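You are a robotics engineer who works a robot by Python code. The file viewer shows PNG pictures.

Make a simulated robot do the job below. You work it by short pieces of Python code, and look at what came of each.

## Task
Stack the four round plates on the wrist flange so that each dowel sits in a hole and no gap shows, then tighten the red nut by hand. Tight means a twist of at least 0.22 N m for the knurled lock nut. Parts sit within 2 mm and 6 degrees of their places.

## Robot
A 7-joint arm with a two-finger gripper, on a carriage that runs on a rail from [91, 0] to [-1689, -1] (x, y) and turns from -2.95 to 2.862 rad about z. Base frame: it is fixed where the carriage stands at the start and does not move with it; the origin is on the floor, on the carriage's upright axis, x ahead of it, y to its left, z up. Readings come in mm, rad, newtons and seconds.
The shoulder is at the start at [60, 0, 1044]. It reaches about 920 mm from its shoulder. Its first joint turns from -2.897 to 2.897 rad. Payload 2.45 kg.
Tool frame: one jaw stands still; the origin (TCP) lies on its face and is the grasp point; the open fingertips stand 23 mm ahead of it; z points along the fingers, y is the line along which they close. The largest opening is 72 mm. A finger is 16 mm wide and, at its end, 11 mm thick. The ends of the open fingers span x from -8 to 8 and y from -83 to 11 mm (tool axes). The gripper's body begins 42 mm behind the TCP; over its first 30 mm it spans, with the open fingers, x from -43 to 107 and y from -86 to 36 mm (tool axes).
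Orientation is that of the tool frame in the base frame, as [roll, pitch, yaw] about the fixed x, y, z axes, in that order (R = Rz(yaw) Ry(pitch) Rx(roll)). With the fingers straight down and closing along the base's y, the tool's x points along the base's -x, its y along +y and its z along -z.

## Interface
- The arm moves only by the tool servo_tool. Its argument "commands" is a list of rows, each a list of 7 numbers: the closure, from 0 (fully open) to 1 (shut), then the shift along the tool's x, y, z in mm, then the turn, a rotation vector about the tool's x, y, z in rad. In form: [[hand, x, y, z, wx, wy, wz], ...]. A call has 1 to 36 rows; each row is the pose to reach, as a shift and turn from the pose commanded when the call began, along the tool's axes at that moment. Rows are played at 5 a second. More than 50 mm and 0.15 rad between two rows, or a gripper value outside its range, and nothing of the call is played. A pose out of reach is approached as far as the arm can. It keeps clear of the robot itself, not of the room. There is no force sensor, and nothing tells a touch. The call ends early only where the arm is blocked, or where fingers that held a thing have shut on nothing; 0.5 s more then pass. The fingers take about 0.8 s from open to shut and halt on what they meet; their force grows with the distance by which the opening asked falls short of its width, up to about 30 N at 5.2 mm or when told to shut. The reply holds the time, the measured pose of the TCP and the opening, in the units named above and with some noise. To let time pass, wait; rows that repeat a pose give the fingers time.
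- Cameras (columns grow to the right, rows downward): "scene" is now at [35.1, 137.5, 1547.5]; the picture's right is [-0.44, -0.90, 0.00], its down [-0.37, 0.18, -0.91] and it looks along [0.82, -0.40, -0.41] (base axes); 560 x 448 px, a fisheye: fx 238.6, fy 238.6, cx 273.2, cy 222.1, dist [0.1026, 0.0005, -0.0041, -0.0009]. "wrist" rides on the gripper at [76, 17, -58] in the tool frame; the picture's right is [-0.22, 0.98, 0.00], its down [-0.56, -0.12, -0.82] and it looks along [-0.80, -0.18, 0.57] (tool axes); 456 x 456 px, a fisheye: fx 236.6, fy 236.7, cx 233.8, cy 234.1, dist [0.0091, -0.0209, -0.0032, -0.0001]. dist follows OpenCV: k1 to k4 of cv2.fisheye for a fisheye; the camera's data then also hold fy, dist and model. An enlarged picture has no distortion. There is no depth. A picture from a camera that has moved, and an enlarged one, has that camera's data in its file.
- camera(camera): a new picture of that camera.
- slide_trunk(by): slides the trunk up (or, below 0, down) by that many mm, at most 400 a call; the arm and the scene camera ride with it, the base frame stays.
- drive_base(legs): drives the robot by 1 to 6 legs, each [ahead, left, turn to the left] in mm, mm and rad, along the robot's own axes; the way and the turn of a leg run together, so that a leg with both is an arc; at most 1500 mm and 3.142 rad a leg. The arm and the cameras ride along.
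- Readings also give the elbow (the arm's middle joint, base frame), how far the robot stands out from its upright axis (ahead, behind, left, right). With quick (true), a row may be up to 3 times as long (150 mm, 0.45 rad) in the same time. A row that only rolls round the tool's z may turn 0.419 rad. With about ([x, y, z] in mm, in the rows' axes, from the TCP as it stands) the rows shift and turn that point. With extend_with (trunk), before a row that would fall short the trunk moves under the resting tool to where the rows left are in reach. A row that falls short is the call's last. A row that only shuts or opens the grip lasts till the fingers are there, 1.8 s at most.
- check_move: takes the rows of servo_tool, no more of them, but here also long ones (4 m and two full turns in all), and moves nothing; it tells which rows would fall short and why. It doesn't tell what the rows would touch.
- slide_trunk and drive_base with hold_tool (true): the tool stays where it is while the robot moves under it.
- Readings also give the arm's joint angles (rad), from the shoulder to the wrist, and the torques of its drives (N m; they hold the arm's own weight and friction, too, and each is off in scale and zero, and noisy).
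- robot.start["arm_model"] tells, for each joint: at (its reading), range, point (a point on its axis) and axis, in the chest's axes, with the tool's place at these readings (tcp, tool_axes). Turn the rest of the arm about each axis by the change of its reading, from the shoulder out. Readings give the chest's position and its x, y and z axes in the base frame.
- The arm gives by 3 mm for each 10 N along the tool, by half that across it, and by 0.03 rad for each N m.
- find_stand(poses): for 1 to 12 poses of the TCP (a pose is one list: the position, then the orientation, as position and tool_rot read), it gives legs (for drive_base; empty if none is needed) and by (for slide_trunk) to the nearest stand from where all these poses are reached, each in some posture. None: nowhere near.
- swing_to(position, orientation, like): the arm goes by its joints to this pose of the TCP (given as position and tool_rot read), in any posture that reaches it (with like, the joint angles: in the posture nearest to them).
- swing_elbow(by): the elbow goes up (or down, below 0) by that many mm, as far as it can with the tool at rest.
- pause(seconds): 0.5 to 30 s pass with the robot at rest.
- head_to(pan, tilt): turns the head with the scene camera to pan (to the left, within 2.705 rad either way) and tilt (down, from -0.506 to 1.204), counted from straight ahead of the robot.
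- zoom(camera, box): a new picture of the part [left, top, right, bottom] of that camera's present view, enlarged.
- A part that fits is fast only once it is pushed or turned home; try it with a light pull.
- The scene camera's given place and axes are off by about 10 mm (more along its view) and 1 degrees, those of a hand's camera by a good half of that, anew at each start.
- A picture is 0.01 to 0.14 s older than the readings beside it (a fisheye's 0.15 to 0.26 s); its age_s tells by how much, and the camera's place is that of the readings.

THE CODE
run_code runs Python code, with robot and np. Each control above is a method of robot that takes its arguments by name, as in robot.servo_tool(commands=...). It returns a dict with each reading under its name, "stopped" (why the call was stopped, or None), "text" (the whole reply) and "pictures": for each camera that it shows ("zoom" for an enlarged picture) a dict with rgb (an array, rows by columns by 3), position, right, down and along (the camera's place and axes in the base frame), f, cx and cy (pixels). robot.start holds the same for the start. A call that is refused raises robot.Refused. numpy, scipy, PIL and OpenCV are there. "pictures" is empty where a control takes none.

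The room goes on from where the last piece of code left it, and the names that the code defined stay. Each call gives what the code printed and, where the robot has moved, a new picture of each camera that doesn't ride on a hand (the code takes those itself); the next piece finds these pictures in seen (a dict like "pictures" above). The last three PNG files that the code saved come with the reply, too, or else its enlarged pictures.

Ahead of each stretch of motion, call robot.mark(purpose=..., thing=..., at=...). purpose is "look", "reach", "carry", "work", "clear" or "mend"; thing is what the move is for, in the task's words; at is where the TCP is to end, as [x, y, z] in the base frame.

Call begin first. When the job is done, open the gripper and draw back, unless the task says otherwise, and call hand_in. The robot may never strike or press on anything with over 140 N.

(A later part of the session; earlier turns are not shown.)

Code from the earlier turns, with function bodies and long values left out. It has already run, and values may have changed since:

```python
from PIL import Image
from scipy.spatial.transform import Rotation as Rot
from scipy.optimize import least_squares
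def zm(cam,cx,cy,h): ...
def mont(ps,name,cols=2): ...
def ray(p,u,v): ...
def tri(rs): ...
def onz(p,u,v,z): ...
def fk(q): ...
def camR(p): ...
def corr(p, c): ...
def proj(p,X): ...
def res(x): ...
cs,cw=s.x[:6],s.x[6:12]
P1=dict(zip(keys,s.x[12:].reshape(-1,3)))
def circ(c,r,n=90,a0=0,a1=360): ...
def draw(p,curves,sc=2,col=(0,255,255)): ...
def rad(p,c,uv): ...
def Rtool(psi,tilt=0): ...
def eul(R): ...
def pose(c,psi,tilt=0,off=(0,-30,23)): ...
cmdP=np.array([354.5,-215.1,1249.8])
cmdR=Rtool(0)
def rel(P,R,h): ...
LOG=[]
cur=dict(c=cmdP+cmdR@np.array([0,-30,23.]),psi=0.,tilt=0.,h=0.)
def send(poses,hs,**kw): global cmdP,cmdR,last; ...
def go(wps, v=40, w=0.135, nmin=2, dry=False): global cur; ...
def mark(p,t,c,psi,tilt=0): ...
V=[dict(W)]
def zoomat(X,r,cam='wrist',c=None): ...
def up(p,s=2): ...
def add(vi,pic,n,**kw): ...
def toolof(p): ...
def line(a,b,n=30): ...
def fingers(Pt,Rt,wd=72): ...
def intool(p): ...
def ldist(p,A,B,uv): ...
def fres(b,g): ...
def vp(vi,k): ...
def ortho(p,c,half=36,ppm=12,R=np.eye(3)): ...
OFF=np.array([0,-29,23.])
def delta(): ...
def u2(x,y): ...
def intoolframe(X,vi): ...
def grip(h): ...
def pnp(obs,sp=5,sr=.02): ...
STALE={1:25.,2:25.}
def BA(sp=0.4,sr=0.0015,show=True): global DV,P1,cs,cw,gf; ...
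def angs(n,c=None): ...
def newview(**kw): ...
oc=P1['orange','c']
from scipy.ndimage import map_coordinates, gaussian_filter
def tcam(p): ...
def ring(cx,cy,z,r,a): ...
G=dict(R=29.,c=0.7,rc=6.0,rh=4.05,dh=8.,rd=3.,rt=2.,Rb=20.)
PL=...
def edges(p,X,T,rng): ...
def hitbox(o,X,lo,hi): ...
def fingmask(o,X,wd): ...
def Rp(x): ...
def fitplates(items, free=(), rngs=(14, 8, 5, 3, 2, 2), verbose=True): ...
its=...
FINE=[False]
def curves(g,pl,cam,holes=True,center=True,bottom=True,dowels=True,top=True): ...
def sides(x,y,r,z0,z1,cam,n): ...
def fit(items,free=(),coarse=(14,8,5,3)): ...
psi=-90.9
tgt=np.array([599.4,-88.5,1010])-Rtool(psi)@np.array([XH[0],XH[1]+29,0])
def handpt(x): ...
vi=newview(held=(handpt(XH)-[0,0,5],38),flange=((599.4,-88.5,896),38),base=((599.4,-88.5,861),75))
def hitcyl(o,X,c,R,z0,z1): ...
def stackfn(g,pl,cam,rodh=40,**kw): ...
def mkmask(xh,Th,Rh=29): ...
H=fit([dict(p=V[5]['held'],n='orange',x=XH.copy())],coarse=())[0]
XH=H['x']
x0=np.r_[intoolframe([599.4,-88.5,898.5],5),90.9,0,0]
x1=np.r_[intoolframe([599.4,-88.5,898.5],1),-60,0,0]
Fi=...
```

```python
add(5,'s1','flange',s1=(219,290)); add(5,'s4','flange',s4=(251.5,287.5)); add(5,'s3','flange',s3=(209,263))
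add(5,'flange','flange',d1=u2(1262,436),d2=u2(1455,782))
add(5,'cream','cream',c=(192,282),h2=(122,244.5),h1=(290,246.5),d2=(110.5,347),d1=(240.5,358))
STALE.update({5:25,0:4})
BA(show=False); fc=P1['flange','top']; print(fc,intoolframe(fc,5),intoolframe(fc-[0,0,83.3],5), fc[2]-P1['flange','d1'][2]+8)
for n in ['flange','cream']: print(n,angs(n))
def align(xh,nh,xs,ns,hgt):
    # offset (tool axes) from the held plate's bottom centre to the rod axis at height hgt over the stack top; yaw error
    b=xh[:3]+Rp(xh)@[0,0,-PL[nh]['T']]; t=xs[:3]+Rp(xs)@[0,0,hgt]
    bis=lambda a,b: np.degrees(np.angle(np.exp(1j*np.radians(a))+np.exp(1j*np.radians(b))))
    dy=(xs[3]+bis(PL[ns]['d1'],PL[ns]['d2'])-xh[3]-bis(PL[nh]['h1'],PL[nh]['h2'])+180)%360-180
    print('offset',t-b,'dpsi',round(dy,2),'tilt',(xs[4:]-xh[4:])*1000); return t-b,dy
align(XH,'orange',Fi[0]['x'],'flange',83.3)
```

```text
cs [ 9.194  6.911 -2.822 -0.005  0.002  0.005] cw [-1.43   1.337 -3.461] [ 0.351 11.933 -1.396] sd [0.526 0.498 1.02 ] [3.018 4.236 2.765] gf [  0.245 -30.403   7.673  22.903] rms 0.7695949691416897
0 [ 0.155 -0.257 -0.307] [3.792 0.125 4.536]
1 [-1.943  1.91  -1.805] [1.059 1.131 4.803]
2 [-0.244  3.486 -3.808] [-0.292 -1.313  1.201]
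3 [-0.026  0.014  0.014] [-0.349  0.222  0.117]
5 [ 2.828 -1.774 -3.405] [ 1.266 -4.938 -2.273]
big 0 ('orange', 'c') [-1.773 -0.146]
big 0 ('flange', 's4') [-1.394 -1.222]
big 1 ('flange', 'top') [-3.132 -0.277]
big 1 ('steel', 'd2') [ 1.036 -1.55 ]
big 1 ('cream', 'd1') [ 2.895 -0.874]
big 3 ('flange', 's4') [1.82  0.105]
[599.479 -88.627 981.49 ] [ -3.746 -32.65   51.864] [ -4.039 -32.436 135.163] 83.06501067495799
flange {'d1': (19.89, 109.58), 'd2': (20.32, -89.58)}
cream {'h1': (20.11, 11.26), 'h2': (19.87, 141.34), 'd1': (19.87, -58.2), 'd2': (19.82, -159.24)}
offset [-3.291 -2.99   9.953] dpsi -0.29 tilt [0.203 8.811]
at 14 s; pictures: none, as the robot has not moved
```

```python
def nudge(d,dpsi=0,dtilt=0,v=12,wait=True,nmin=2,**kw):
    go([dict(c=cur['c']+cmdR@np.array(d,float),psi=cur['psi']+dpsi,tilt=cur['tilt']+dtilt,**kw)],v=v,nmin=nmin)
    if wait:
        r=robot.pause(seconds=.5); print('  settled err',np.array(r['position'])-cmdP,'tau',r['joint torques'],'w',r['width'])
def look(nh,ns,xs,hgt,rodh=45,coarse=(14,8,5),sopts={},hc=(5,3)):
    global XH,XS
    vi=newview(held=(handpt(XH)-[0,0,4],38),stack=(handpt(xs)-[0,0,3],38))
    H=fit([dict(p=V[vi]['held'],n=nh,x=XH.copy())],coarse=hc)[0]; XH=H['x']
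    St=fit([dict(p=V[vi]['stack'],n=ns,x=np.array(xs,float),fn=stackfn,opts=dict(bottom=False,rodh=rodh,**sopts),mask=mkmask(XH,PL[nh]['T']),st=.005)],coarse=coarse)[0]; XS=St['x']
    mont([draw(it['tp'],[it['X']]) for it in (H,St)],'a0.png'); print('view',vi)
    return align(XH,nh,XS,ns,hgt)
XS=Fi[0]['x'].copy()
nudge((-3.35,-3.1,7),-0.3,0.4)
look('orange','flange',XS+[3.35-.8,3.1,-7,.3,0,-.007],83.1)
```

```text
2 rows; stopped: None t 14.6 cmd [ 625.795  -92.028 1025.999] err [-1.295 -0.272 -1.399] roterr [ 0.005  0.    -0.001] w 57.1
 q [-0.124, 0.695, -0.476, 1.47, 0.009, 1.251, 0.813] tau [-0.3, -24.56, -1.62, -8.14, 0.04, 0.15, 0.03] chest [-0.8, -0.3, 1044.4]
  settled err [-1.195  0.228 -1.299] tau [-0.42, -24.75, -2.38, -7.76, -0.09, 0.06, 0.08] w 57.1
orange [ -0.814 -29.564  18.068 -59.755] [-1.784 -7.225] n 252 med 0.23 inl 0.97
flange [ -1.552 -28.313 127.541  91.22 ] [ -4.307 -10.956] n 153 med 0.23 inl 0.92
view 6
offset [0.347 0.85  2.279] dpsi 0.17 tilt [-2.524 -3.731]
at 15 s; pictures: scene, a0.png
```

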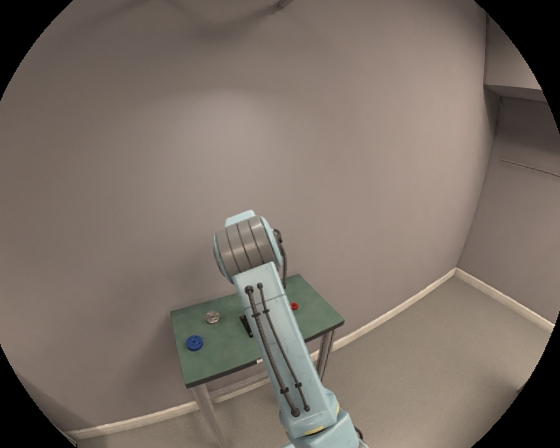

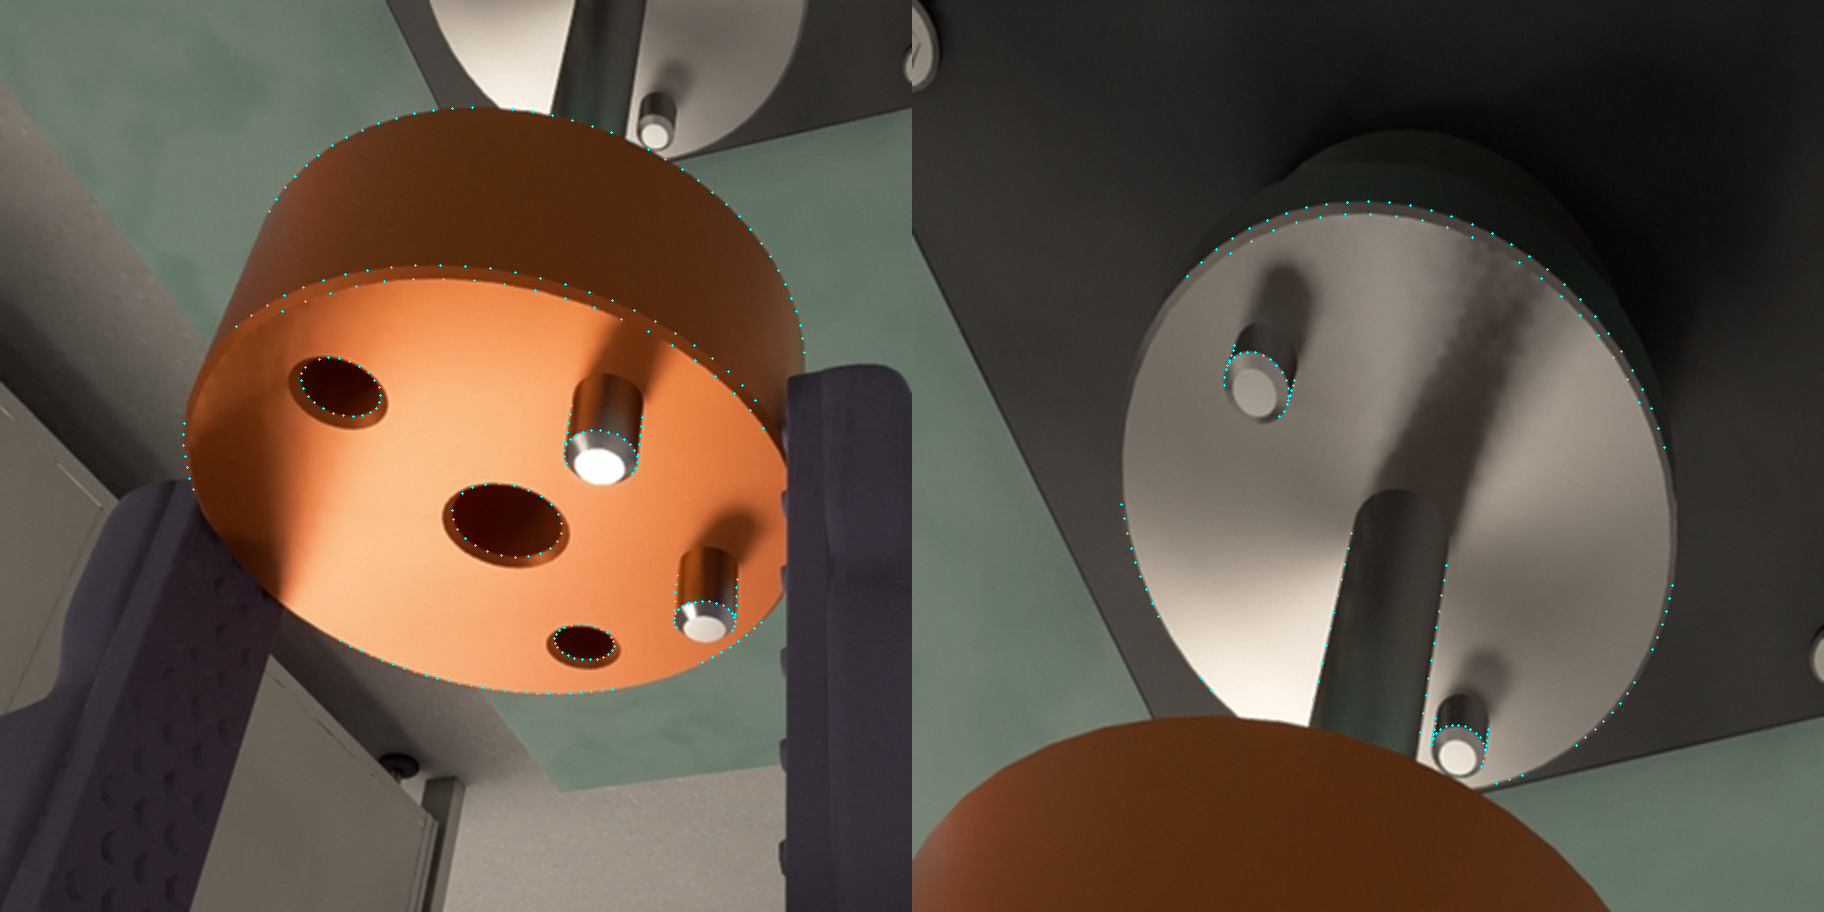

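```python
def down(dz,dxy=(0,0),dpsi=0,v=12,wait=True,early=True,**kw):
    l=cmdR@np.array([*dxy,0.]); l[2]=0; c=cur['c']+l
    w=[dict(c=c-[0,0,min(2,dz/3)])] if early and np.any(dxy) else []
    go(w+[dict(c=c-[0,0,dz],psi=cur['psi']+dpsi,**kw)],v=v)
    if wait:
        r=robot.pause(seconds=.5); print('  settled err',np.array(r['position'])-cmdP,'tau',r['joint torques'],'w',r['width'])
down(11,(0.15,0.6),v=6)
look('orange','flange',XS+[0,-.6,-11,0,0,.004],72,rodh=40)
```

```text
4 rows; stopped: None t 16.2 cmd [ 626.398  -91.891 1014.999] err [ 0.702 -0.309  0.301] roterr [ 0.005  0.    -0.001] w 57.1
 q [-0.122, 0.709, -0.471, 1.478, 0.024, 1.227, 0.817] tau [-0.05, -24.67, -2.22, -7.28, -0.11, 0.02, 0.04] chest [-0.8, -0.1, 1044.4]
  settled err [ 0.702 -0.309  0.201] tau [-0.28, -25.03, -2.44, -7.56, -0.1, 0.03, 0.05] w 57.1
orange [ -0.836 -29.557  18.093 -59.773] [-1.642 -7.022] n 252 med 0.24 inl 0.95
flange [ -2.36  -29.568 119.285  92.133] [  7.639 -25.875] n 128 med 0.27 inl 0.91
view 7
offset [0.508 0.499 5.119] dpsi 1.1 tilt [  9.281 -18.853]
at 17 s; pictures: scene, a0.png
```

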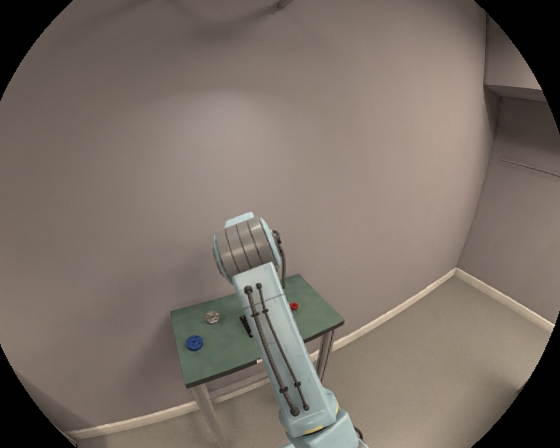

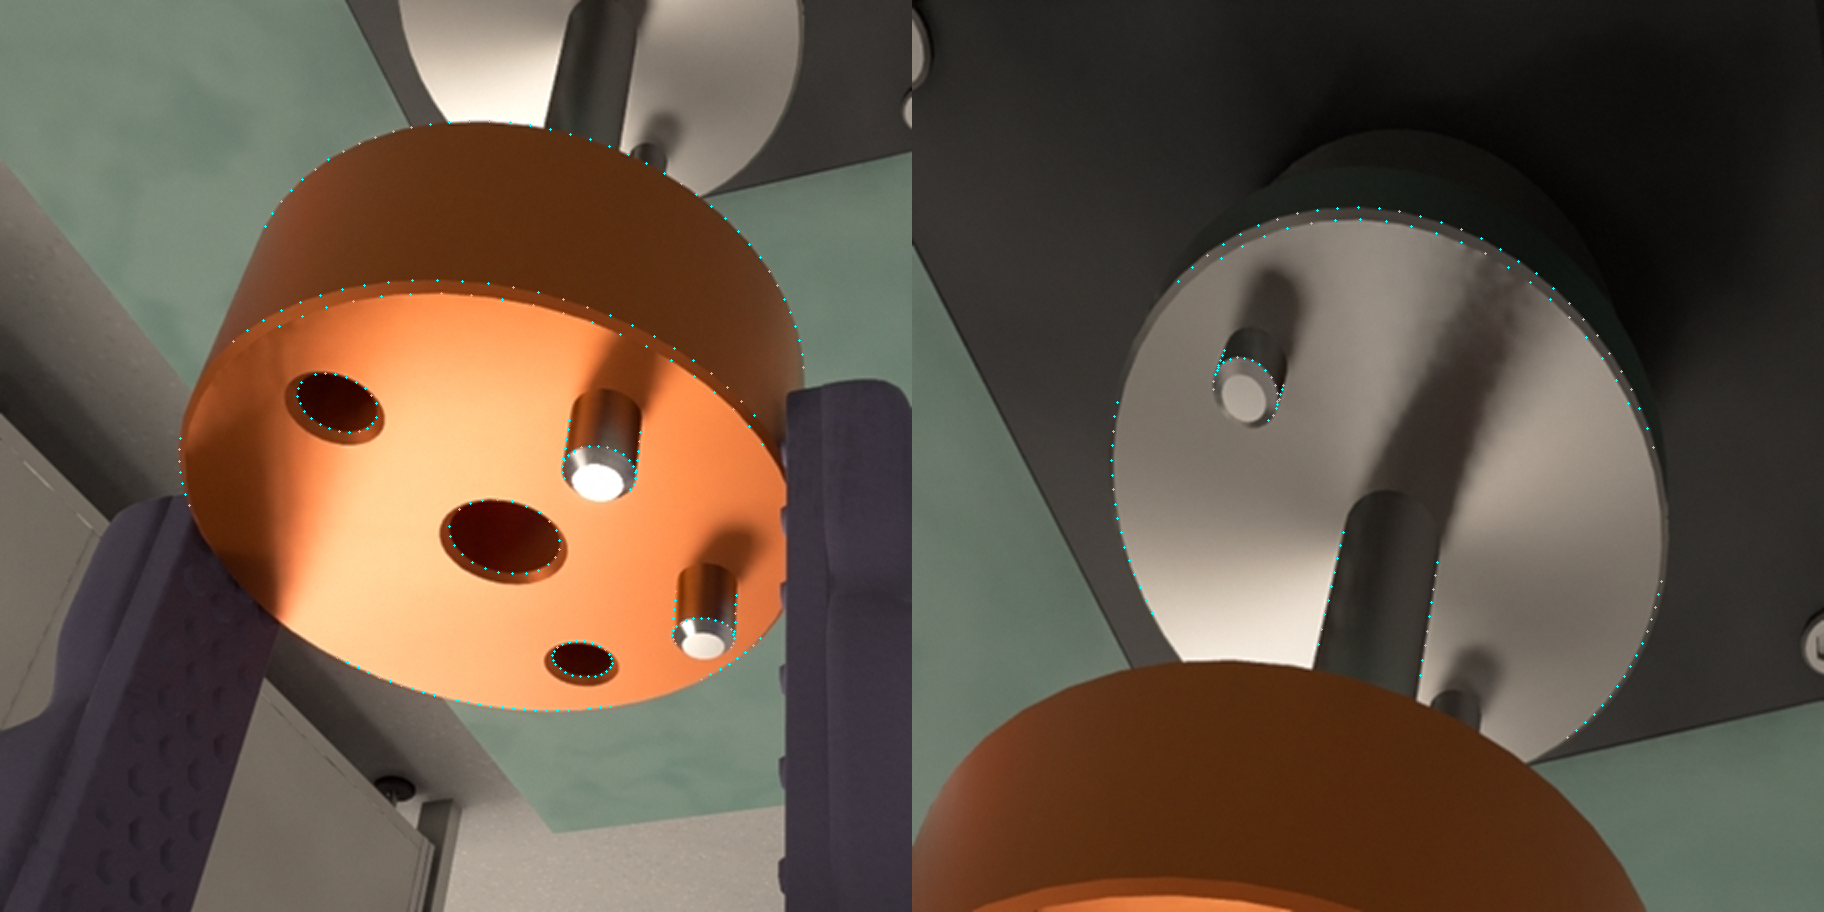

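```python
down(64,v=20)
XS=np.array([-.8,-29.5,54.,91.1,-.004,-.006])
vi=newview(held=(handpt(XH)-[0,0,4],38),stack=(handpt(XS)-[0,0,3],40),rod=(handpt(XH)+[0,0,38],24))
H=fit([dict(p=V[vi]['held'],n='orange',x=XH.copy(),opts=dict(center=False),mask=mkmask(None,0))],coarse=(5,3))[0]; XH=H['x']
St=fit([dict(p=V[vi]['stack'],n='flange',x=XS.copy(),opts=dict(center=False,bottom=False),mask=mkmask(XH,24),st=.001)],coarse=(14,8,5))[0]
print(St['x'][2]-XH[2]-24.1)
mont([draw(it['tp'],[it['X']]) for it in (H,St)],'a0.png')
x=St['x']; top=np.r_[XH[:2],x[2]-83.1]
mont([draw(tcam(V[vi]['rod']),[circ(top,3.5,20),circ(top+[0,0,15],5,20)]),up(robot.camera(camera='wrist')['pictures']['wrist'])],'a1.png')
```

```text
5 rows; stopped: None t 18.1 cmd [626.398 -91.891 950.999] err [ 1.402  0.091 -1.099] roterr [-0.003 -0.001 -0.001] w 57.1
 q [-0.112, 0.792, -0.443, 1.538, 0.122, 1.058, 0.838] tau [-0.23, -25.71, -2.39, -7.27, -0.11, 0.12, 0.06] chest [-0.8, -0.1, 1044.4]
  settled err [ 1.402  0.091 -0.799] tau [-0.54, -25.83, -2.43, -7.07, -0.07, 0.05, 0.07] w 57.1
orange [ -0.766 -29.518  18.003 -59.727] [-3.281 -4.55 ] n 215 med 0.25 inl 0.97
flange [    13.838    -21.421     32.481 332034.601] [-4.065 -6.057] n 11 med 0.25 inl 0.82
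-9.622612584200706
at 19 s; pictures: scene, a0.png, a1.png
```

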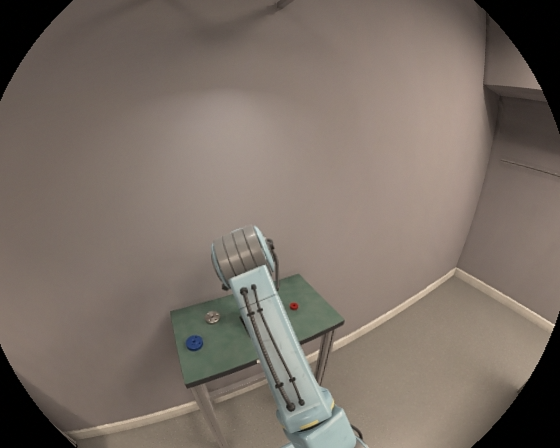

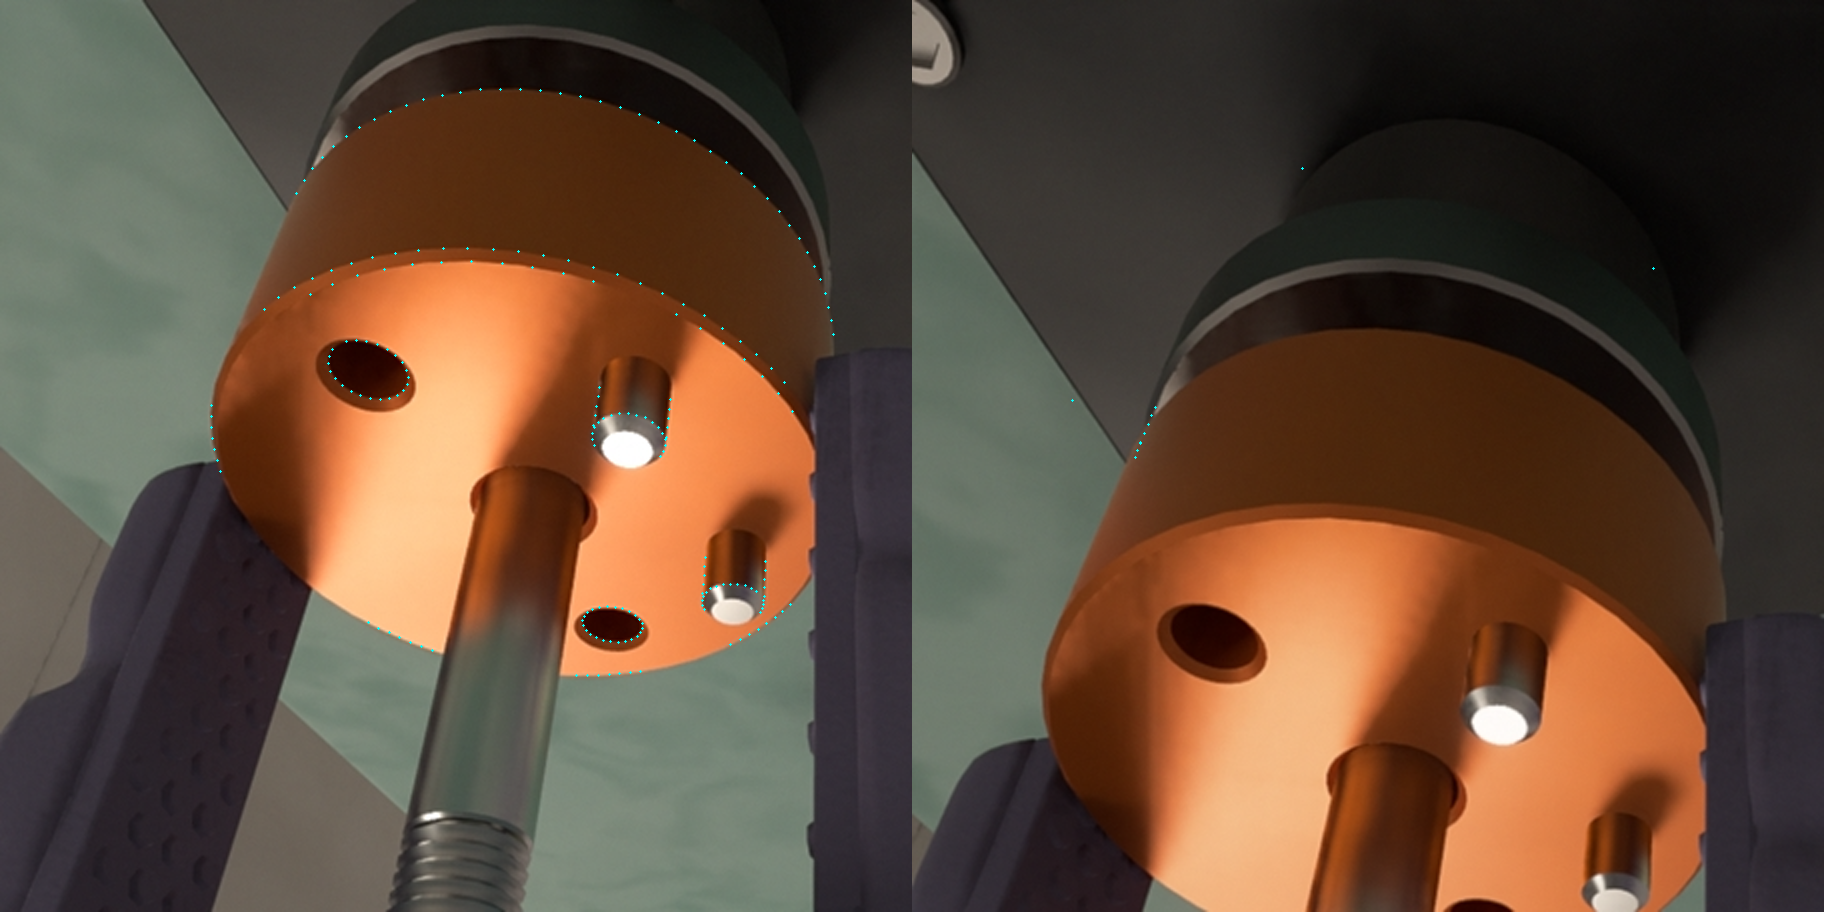

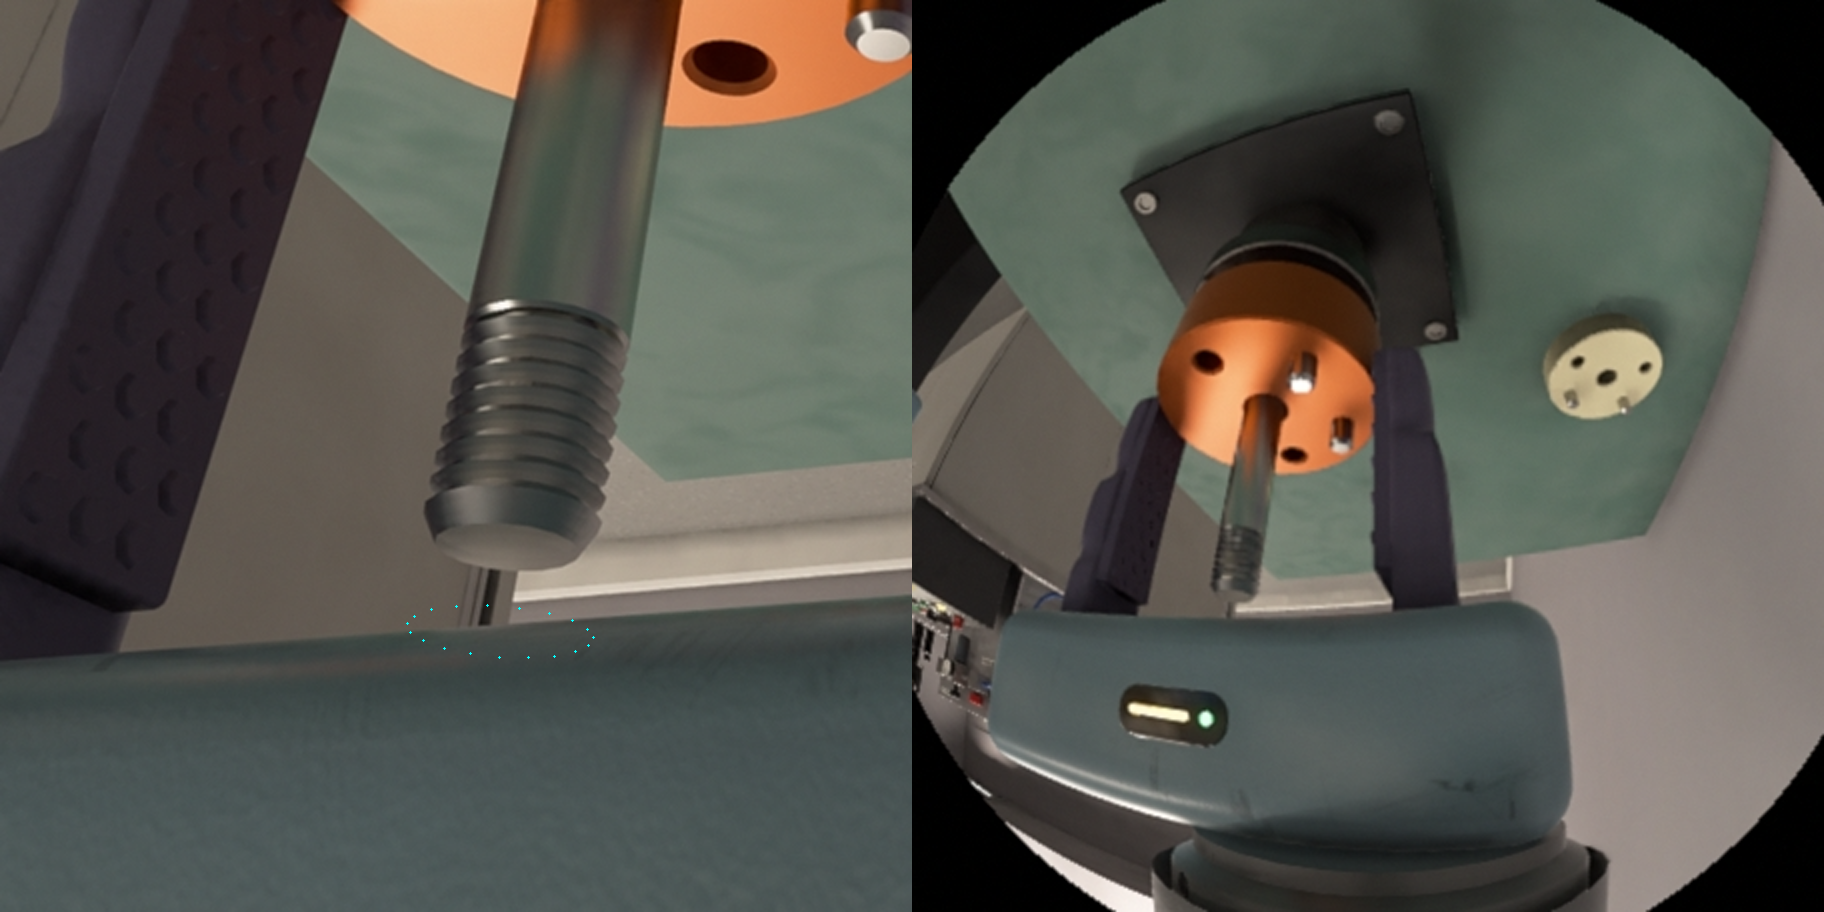

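```python
def zcyl(p,uv,x,R):
    o,d=ray(tcam(p),*uv); Rr=Rp(x); o=Rr.T@(o-x[:3]); d=Rr.T@d
    a=d[:2]@d[:2]; b=o[:2]@d[:2]; c=o[:2]@o[:2]-R*R; t=(-b-np.sqrt(max(b*b-a*c,0)))/a; return o+t*d
print('rod tip over plate top',zcyl(V[8]['rod'],u2(511,547),XH,0),'thread end',zcyl(V[8]['rod'],u2(550,303),XH,5))
for uv in [(1400,258),(1300,275),(1560,305)]: print('flange top',zcyl(V[8]['stack'],u2(*uv),XH,29)+[0,0,.72])
print('plate bottom',zcyl(V[8]['stack'],u2(1385,329),XH,29)-[0,0,.72])
for uv in [(552,320),(548,341),(546,363),(543,386),(540,410),(537,434),(534,459),(531,486)]: print(zcyl(V[8]['rod'],u2(*uv),XH,4.9)[2].round(2),end=' ')
V[8]['cream']=zoomat((719.4,-171.4,858),42)
```

```text
rod tip over plate top [ 0.022 -0.038 48.837] thread end [-4.115 -2.84  35.664]
flange top [-20.439 -20.573 -33.666]
flange top [-13.515 -25.658 -32.601]
flange top [-27.637  -8.786 -33.298]
plate bottom [-20.673 -20.337 -24.009]
36.71 38.09 39.5 40.95 42.43 43.88 45.37 46.94
at 19 s; pictures: 136_zoom.png
```

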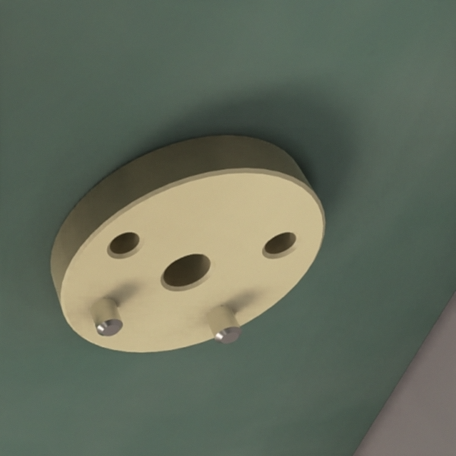

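```python
mark('work','orange plate',cur['c']-[0,0,12],cur['psi'])
down(12,v=5)
vi=newview(held=(handpt(XH)-[0,0,10],42))
H=fit([dict(p=V[vi]['held'],n='orange',x=XH.copy(),opts=dict(center=False),mask=mkmask(None,0))],coarse=(5,3))[0]; XH=H['x']
def seam(x,T,R=29): return (ring(0,0,-T-.72,R,np.radians(np.arange(0,360,4)))@Rp(x).T+x[:3])
def near(X): return X[(X[:,0]*.85+(X[:,1]+29)*.52)>8]
mont([draw(H['tp'],[near(seam(XH,24.1))]),up(zoomat(handpt(XH+[24,15,24,0,0,0]),14))],'a0.png')
```

```text
5 rows; stopped: None t 19.7 cmd [626.398 -91.891 938.999] err [-0.398  0.091  2.301] roterr [-0.003 -0.001 -0.001] w 57.1
 q [-0.11, 0.805, -0.44, 1.545, 0.134, 1.035, 0.84] tau [0.3, -23.42, -1.94, -6.04, -0.04, -0.05, 0.04] chest [-1.0, -0.1, 1044.5]
  settled err [-0.498  0.091  2.301] tau [-0.16, -23.62, -1.86, -5.77, -0.1, 0.05, -0.01] w 57.1
orange [ -0.762 -29.534  18.025 -59.733] [-2.855 -4.444] n 213 med 0.24 inl 0.96
at 20 s; pictures: scene, a0.png
```

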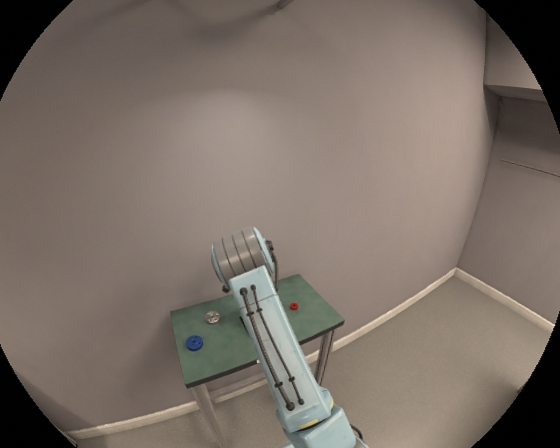

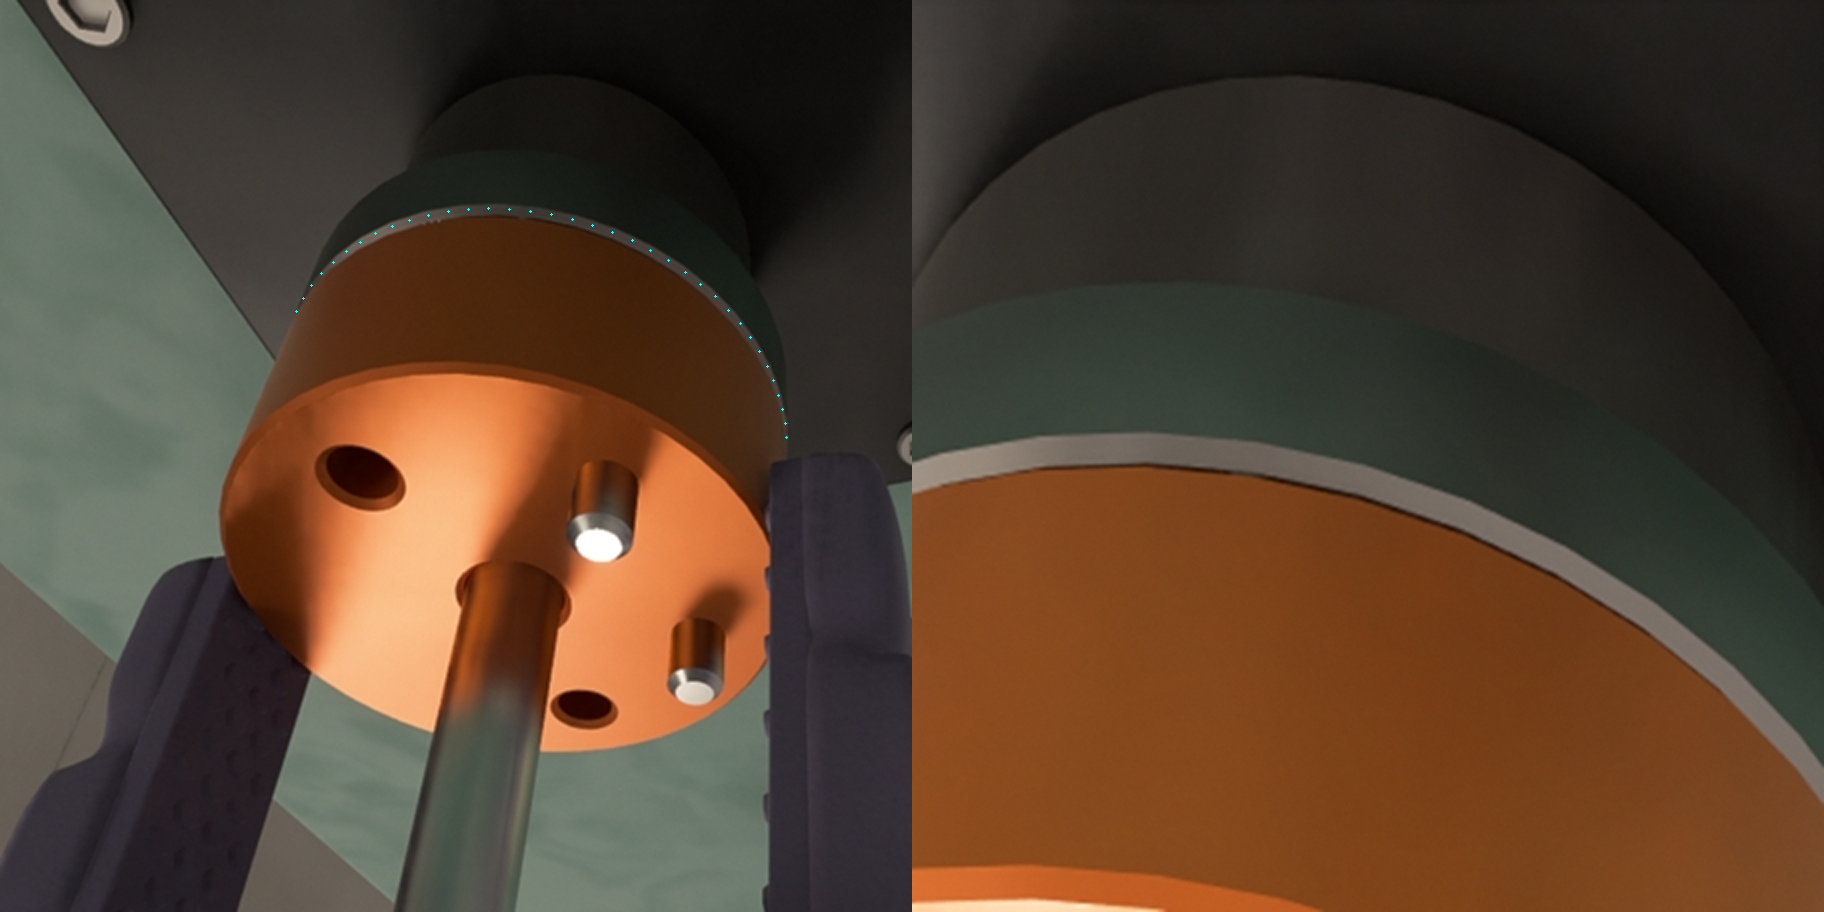

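```python
print('wall',[onz(corr(LOG[-1]['w'],cw),u,v_,849) for u,v_ in [(428,75),(400,200)]])
STACK=handpt(XH)[:2].copy(); YAW={'orange':cur['psi']+XH[3]}; print(STACK,YAW)
c0=cur['c'].copy(); ty=cmdR[:,1].copy()
mark('clear','orange plate',c0+[0,0,20],cur['psi'])
send([pose(c0+[0,0,1],cur['psi'],cur['tilt'],OFF),pose(c0+ty*1.5+[0,0,2.3],cur['psi'],cur['tilt'],OFF)],[0,0]); cur.update(c=c0+ty*1.5+[0,0,2.3],h=0)
Image.fromarray(up(zoomat(handpt(XH+[24,15,24,0,0,0]),14))).save('a1.png')
sp=np.array([689.7-2.5,59.2-3.5,863.]); psi=-65
mark('reach','steel plate',sp-[0,0,9],psi)
go([dict(c=c0+ty*4+[0,3,20]),dict(c=c0+[10,50,28]),dict(c=(660,25,930),psi=-72,tilt=0),dict(c=sp+Rtool(psi)[:,1]*4+[0,0,16],psi=psi)],v=35)
robot.pause(seconds=.5)
def seeplate(n,wp,yaw=0,coarse=(40,28,20,14,8,5,3),free=(),x=None,wd=72,**kw):
    vi=newview(**{n:(np.array(wp)-[0,0,4],40)})
    x=np.r_[(np.array(wp)-cmdP)@cmdR,yaw-cur['psi'],-.003,-.004] if x is None else np.array(x,float)
    it=fit([dict(p=V[vi][n],n=n,x=x,wd=wd,st=.005,**kw)],coarse=coarse,free=free)[0]; print('view',vi,'start',x); return it
it=seeplate('steel',sp,free=[('steel',k) for k in ('T','h2','d1','d2')])
mont([draw(it['tp'],[it['X']]),up(robot.camera(camera='wrist')['pictures']['wrist'])],'a0.png')
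```

```text
wall [array([784.003, -59.035, 849.   ]), array([ 788.597, -205.023,  849.   ])]
[596.857 -91.908] {'orange': np.float64(-150.93278348220227)}
2 rows; stopped: None t 20.9 cmd [627.898 -91.922 941.299] err [-0.598  0.822 -0.399] roterr [ 0.     0.003 -0.002] w 72.1
 q [-0.108, 0.808, -0.44, 1.539, 0.131, 1.044, 0.84] tau [0.03, -24.51, -2.56, -6.33, -0.16, 0.01, 0.05] chest [-0.9, -0.1, 1044.3]
9 rows; stopped: None t 23.1 cmd [717.108  69.646 902.   ] err [ 0.892  1.154 -1.1  ] roterr [-0.001  0.004 -0.001] w 72.1
 q [-0.253, 1.045, -0.318, 1.105, -0.019, 1.223, 0.719] tau [0.14, -29.82, -1.27, -7.0, -0.01, -0.07, 0.11] chest [-1.0, -0.2, 1044.4]
steel [ -0.108 -32.804  39.067  64.915] [-1.287 -5.402] n 266 med 0.23 inl 0.96
{('steel', 'T'): 14.09, ('steel', 'h2'): -153.65, ('steel', 'd1'): 36.41, ('steel', 'd2'): -93.41}
view 10 start [ -0.    -33.     39.     65.     -0.003  -0.004]
at 24 s; pictures: scene, a1.png, a0.png
```

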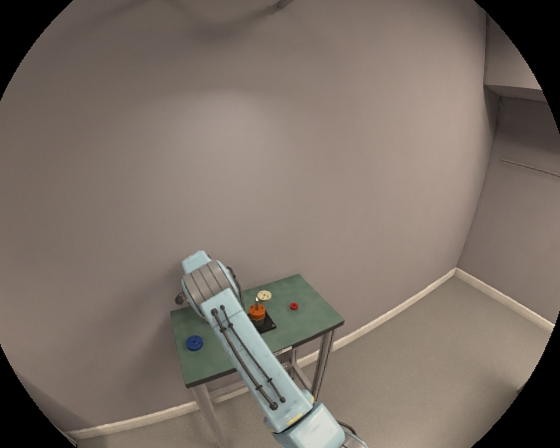

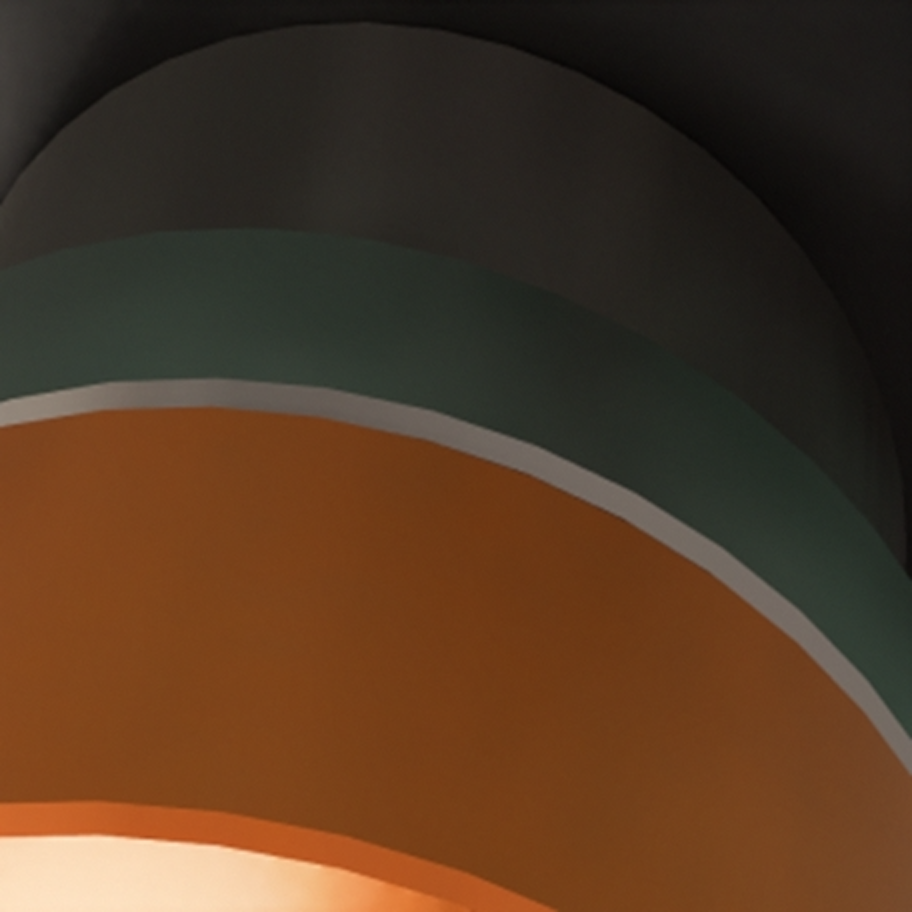

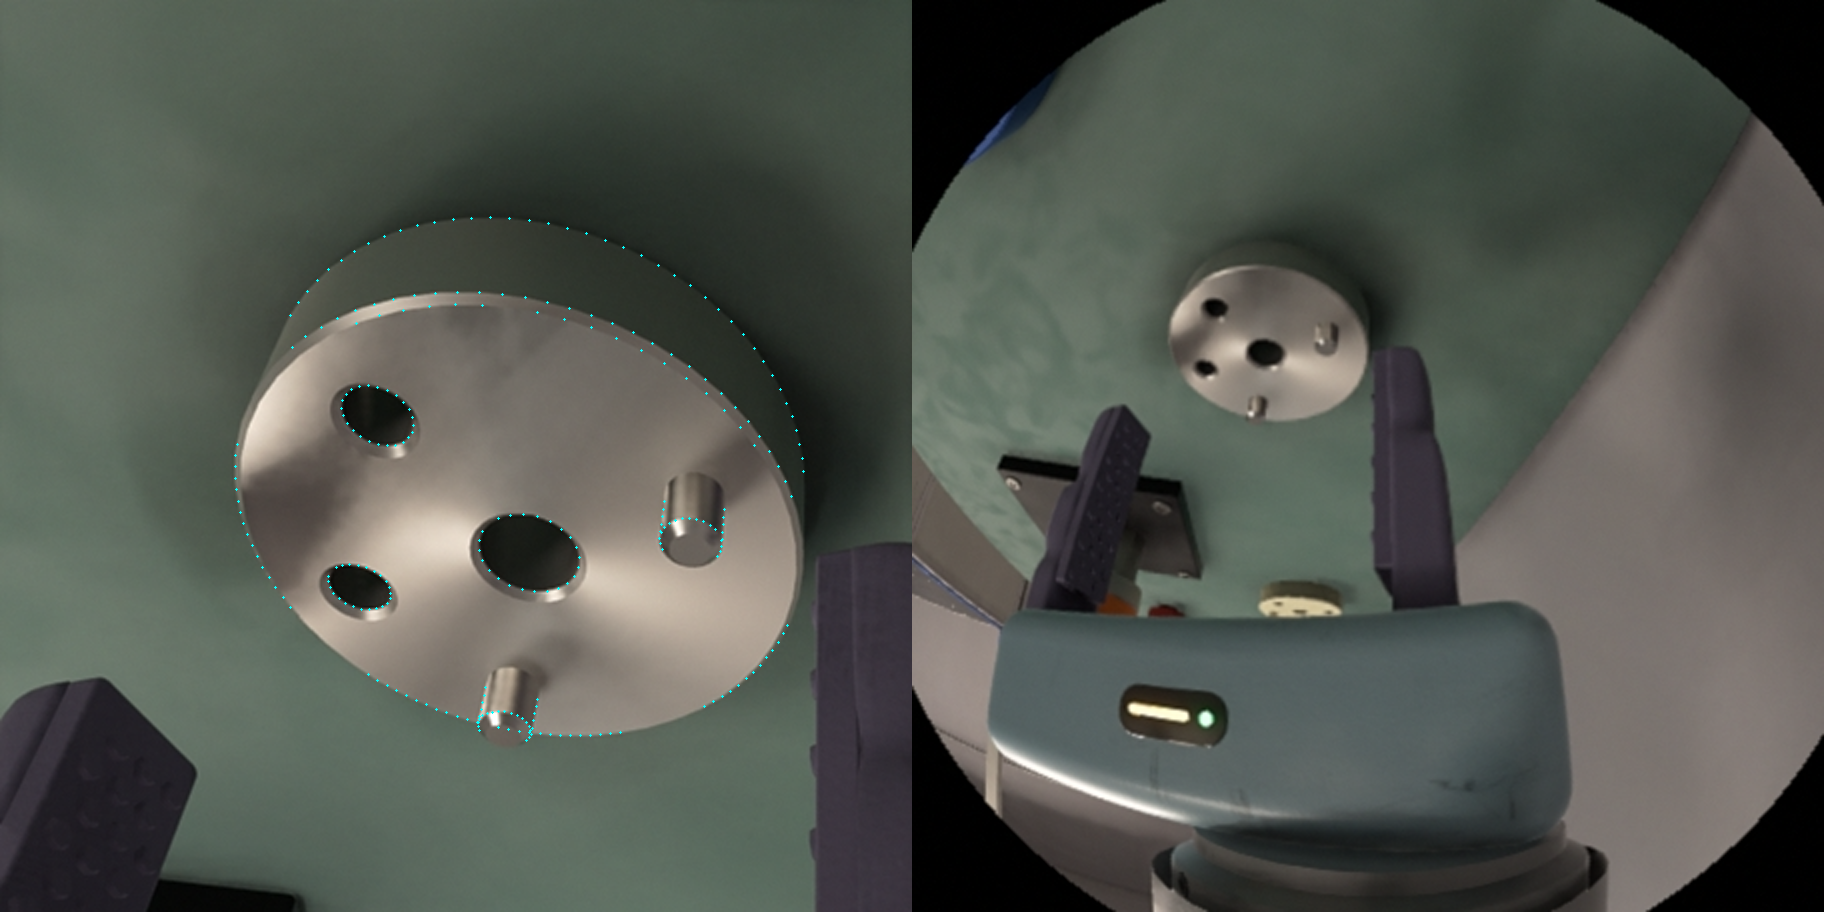

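```python
bis=lambda a,b: np.degrees(np.angle(np.exp(1j*np.radians(a))+np.exp(1j*np.radians(b))))
def take(n,it,depth,dy=None):
    global XH
    x=it['x']; d=np.array([x[0],x[1]+31.0 if dy is None else dy,x[2]-(23-depth)])
    nudge(d,v=14,wait=False,h=.06); grip(.35)
    H=seeplate(n,handpt([0,-29.5,23-depth]),x=[0,-29.5,23-depth,*x[3:]],coarse=(14,8,5,3),wd=57); XH=H['x']; return H
H=take('steel',it,9.5); Image.fromarray(draw(H['tp'],[H['X']])).save('a1.png')
assert 55<last['width']<59 and abs(XH[0])<2 and abs(XH[2]-13.5)<3
psi=(YAW['orange']+bis(PL['orange']['d1'],PL['orange']['d2'])-XH[3]-bis(PL['steel']['h1'],PL['steel']['h2'])+180)%360-180; print('psi',psi)
assert 120<psi<136
tgt=np.array([597.5,-88.5,981+6+XH[2]+14-23])-Rtool(psi)@np.array([XH[0],XH[1]+29,0])
mark('carry','steel plate',[*tgt[:2],927],psi)
go([dict(c=cur['c']+[0,0,25],psi=-63),dict(c=(660,35,965),psi=-10),dict(c=(620,-40,1005),psi=80),dict(c=tgt,psi=psi)])
r=robot.pause(seconds=.5); print(np.array(r['position'])-cmdP)
look('steel','orange',np.r_[XH[:2],cmdP[2]-922.5,YAW['orange']-psi,-.003,-.004],58.2,rodh=18,coarse=(40,28,20,14,8,5))
```

```text
4 rows; stopped: None t 24.8 cmd [715.519  68.786 876.433] err [-0.619  0.314 -1.433] roterr [-0.001  0.004 -0.001] w 68.2
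 q [-0.251, 1.072, -0.309, 1.129, 0.009, 1.159, 0.733] tau [0.14, -29.15, -1.28, -7.65, -0.1, 0.01, 0.02] chest [-0.9, -0.1, 1044.4]
1 rows; stopped: None t 25.5 cmd [715.519  68.786 876.433] err [-0.719  0.114 -1.633] roterr [-0.001  0.004 -0.001] w 56.9
 q [-0.251, 1.073, -0.309, 1.129, 0.009, 1.161, 0.733] tau [-0.58, -29.32, -1.31, -7.6, -0.06, 0.08, 0.05] chest [-0.9, -0.1, 1044.4]
steel [ -0.667 -29.595  13.41   64.97 ] [-3.555 -5.382] n 245 med 0.24 inl 0.98
view 11 start [  0.    -29.5    13.5    64.915  -0.001  -0.005]
psi 128.61481696712474
28 rows; stopped: None t 31.7 cmd [ 574.792 -107.491 1014.41 ] err [-1.092 -0.109  0.19 ] roterr [ 0.004 -0.002 -0.   ] w 56.9
 q [0.531, 0.604, 0.476, 1.682, -0.623, 1.096, -2.47] tau [0.1, -22.7, 4.46, -7.41, 0.13, -0.16, 0.03] chest [-0.9, -0.2, 1044.4]
[-0.992 -0.009  0.29 ]
steel [ -0.666 -29.35   13.372  65.086] [-4.542 -6.257] n 241 med 0.24 inl 0.96
orange [  -0.808  -30.21    92.31  -279.533] [-6.585 -0.488] n 171 med 0.25 inl 0.96
view 12
offset [-0.025 -1.307  6.651] dpsi -0.1 tilt [-2.043  5.769]
at 32 s; pictures: scene, a1.png, a0.png
```

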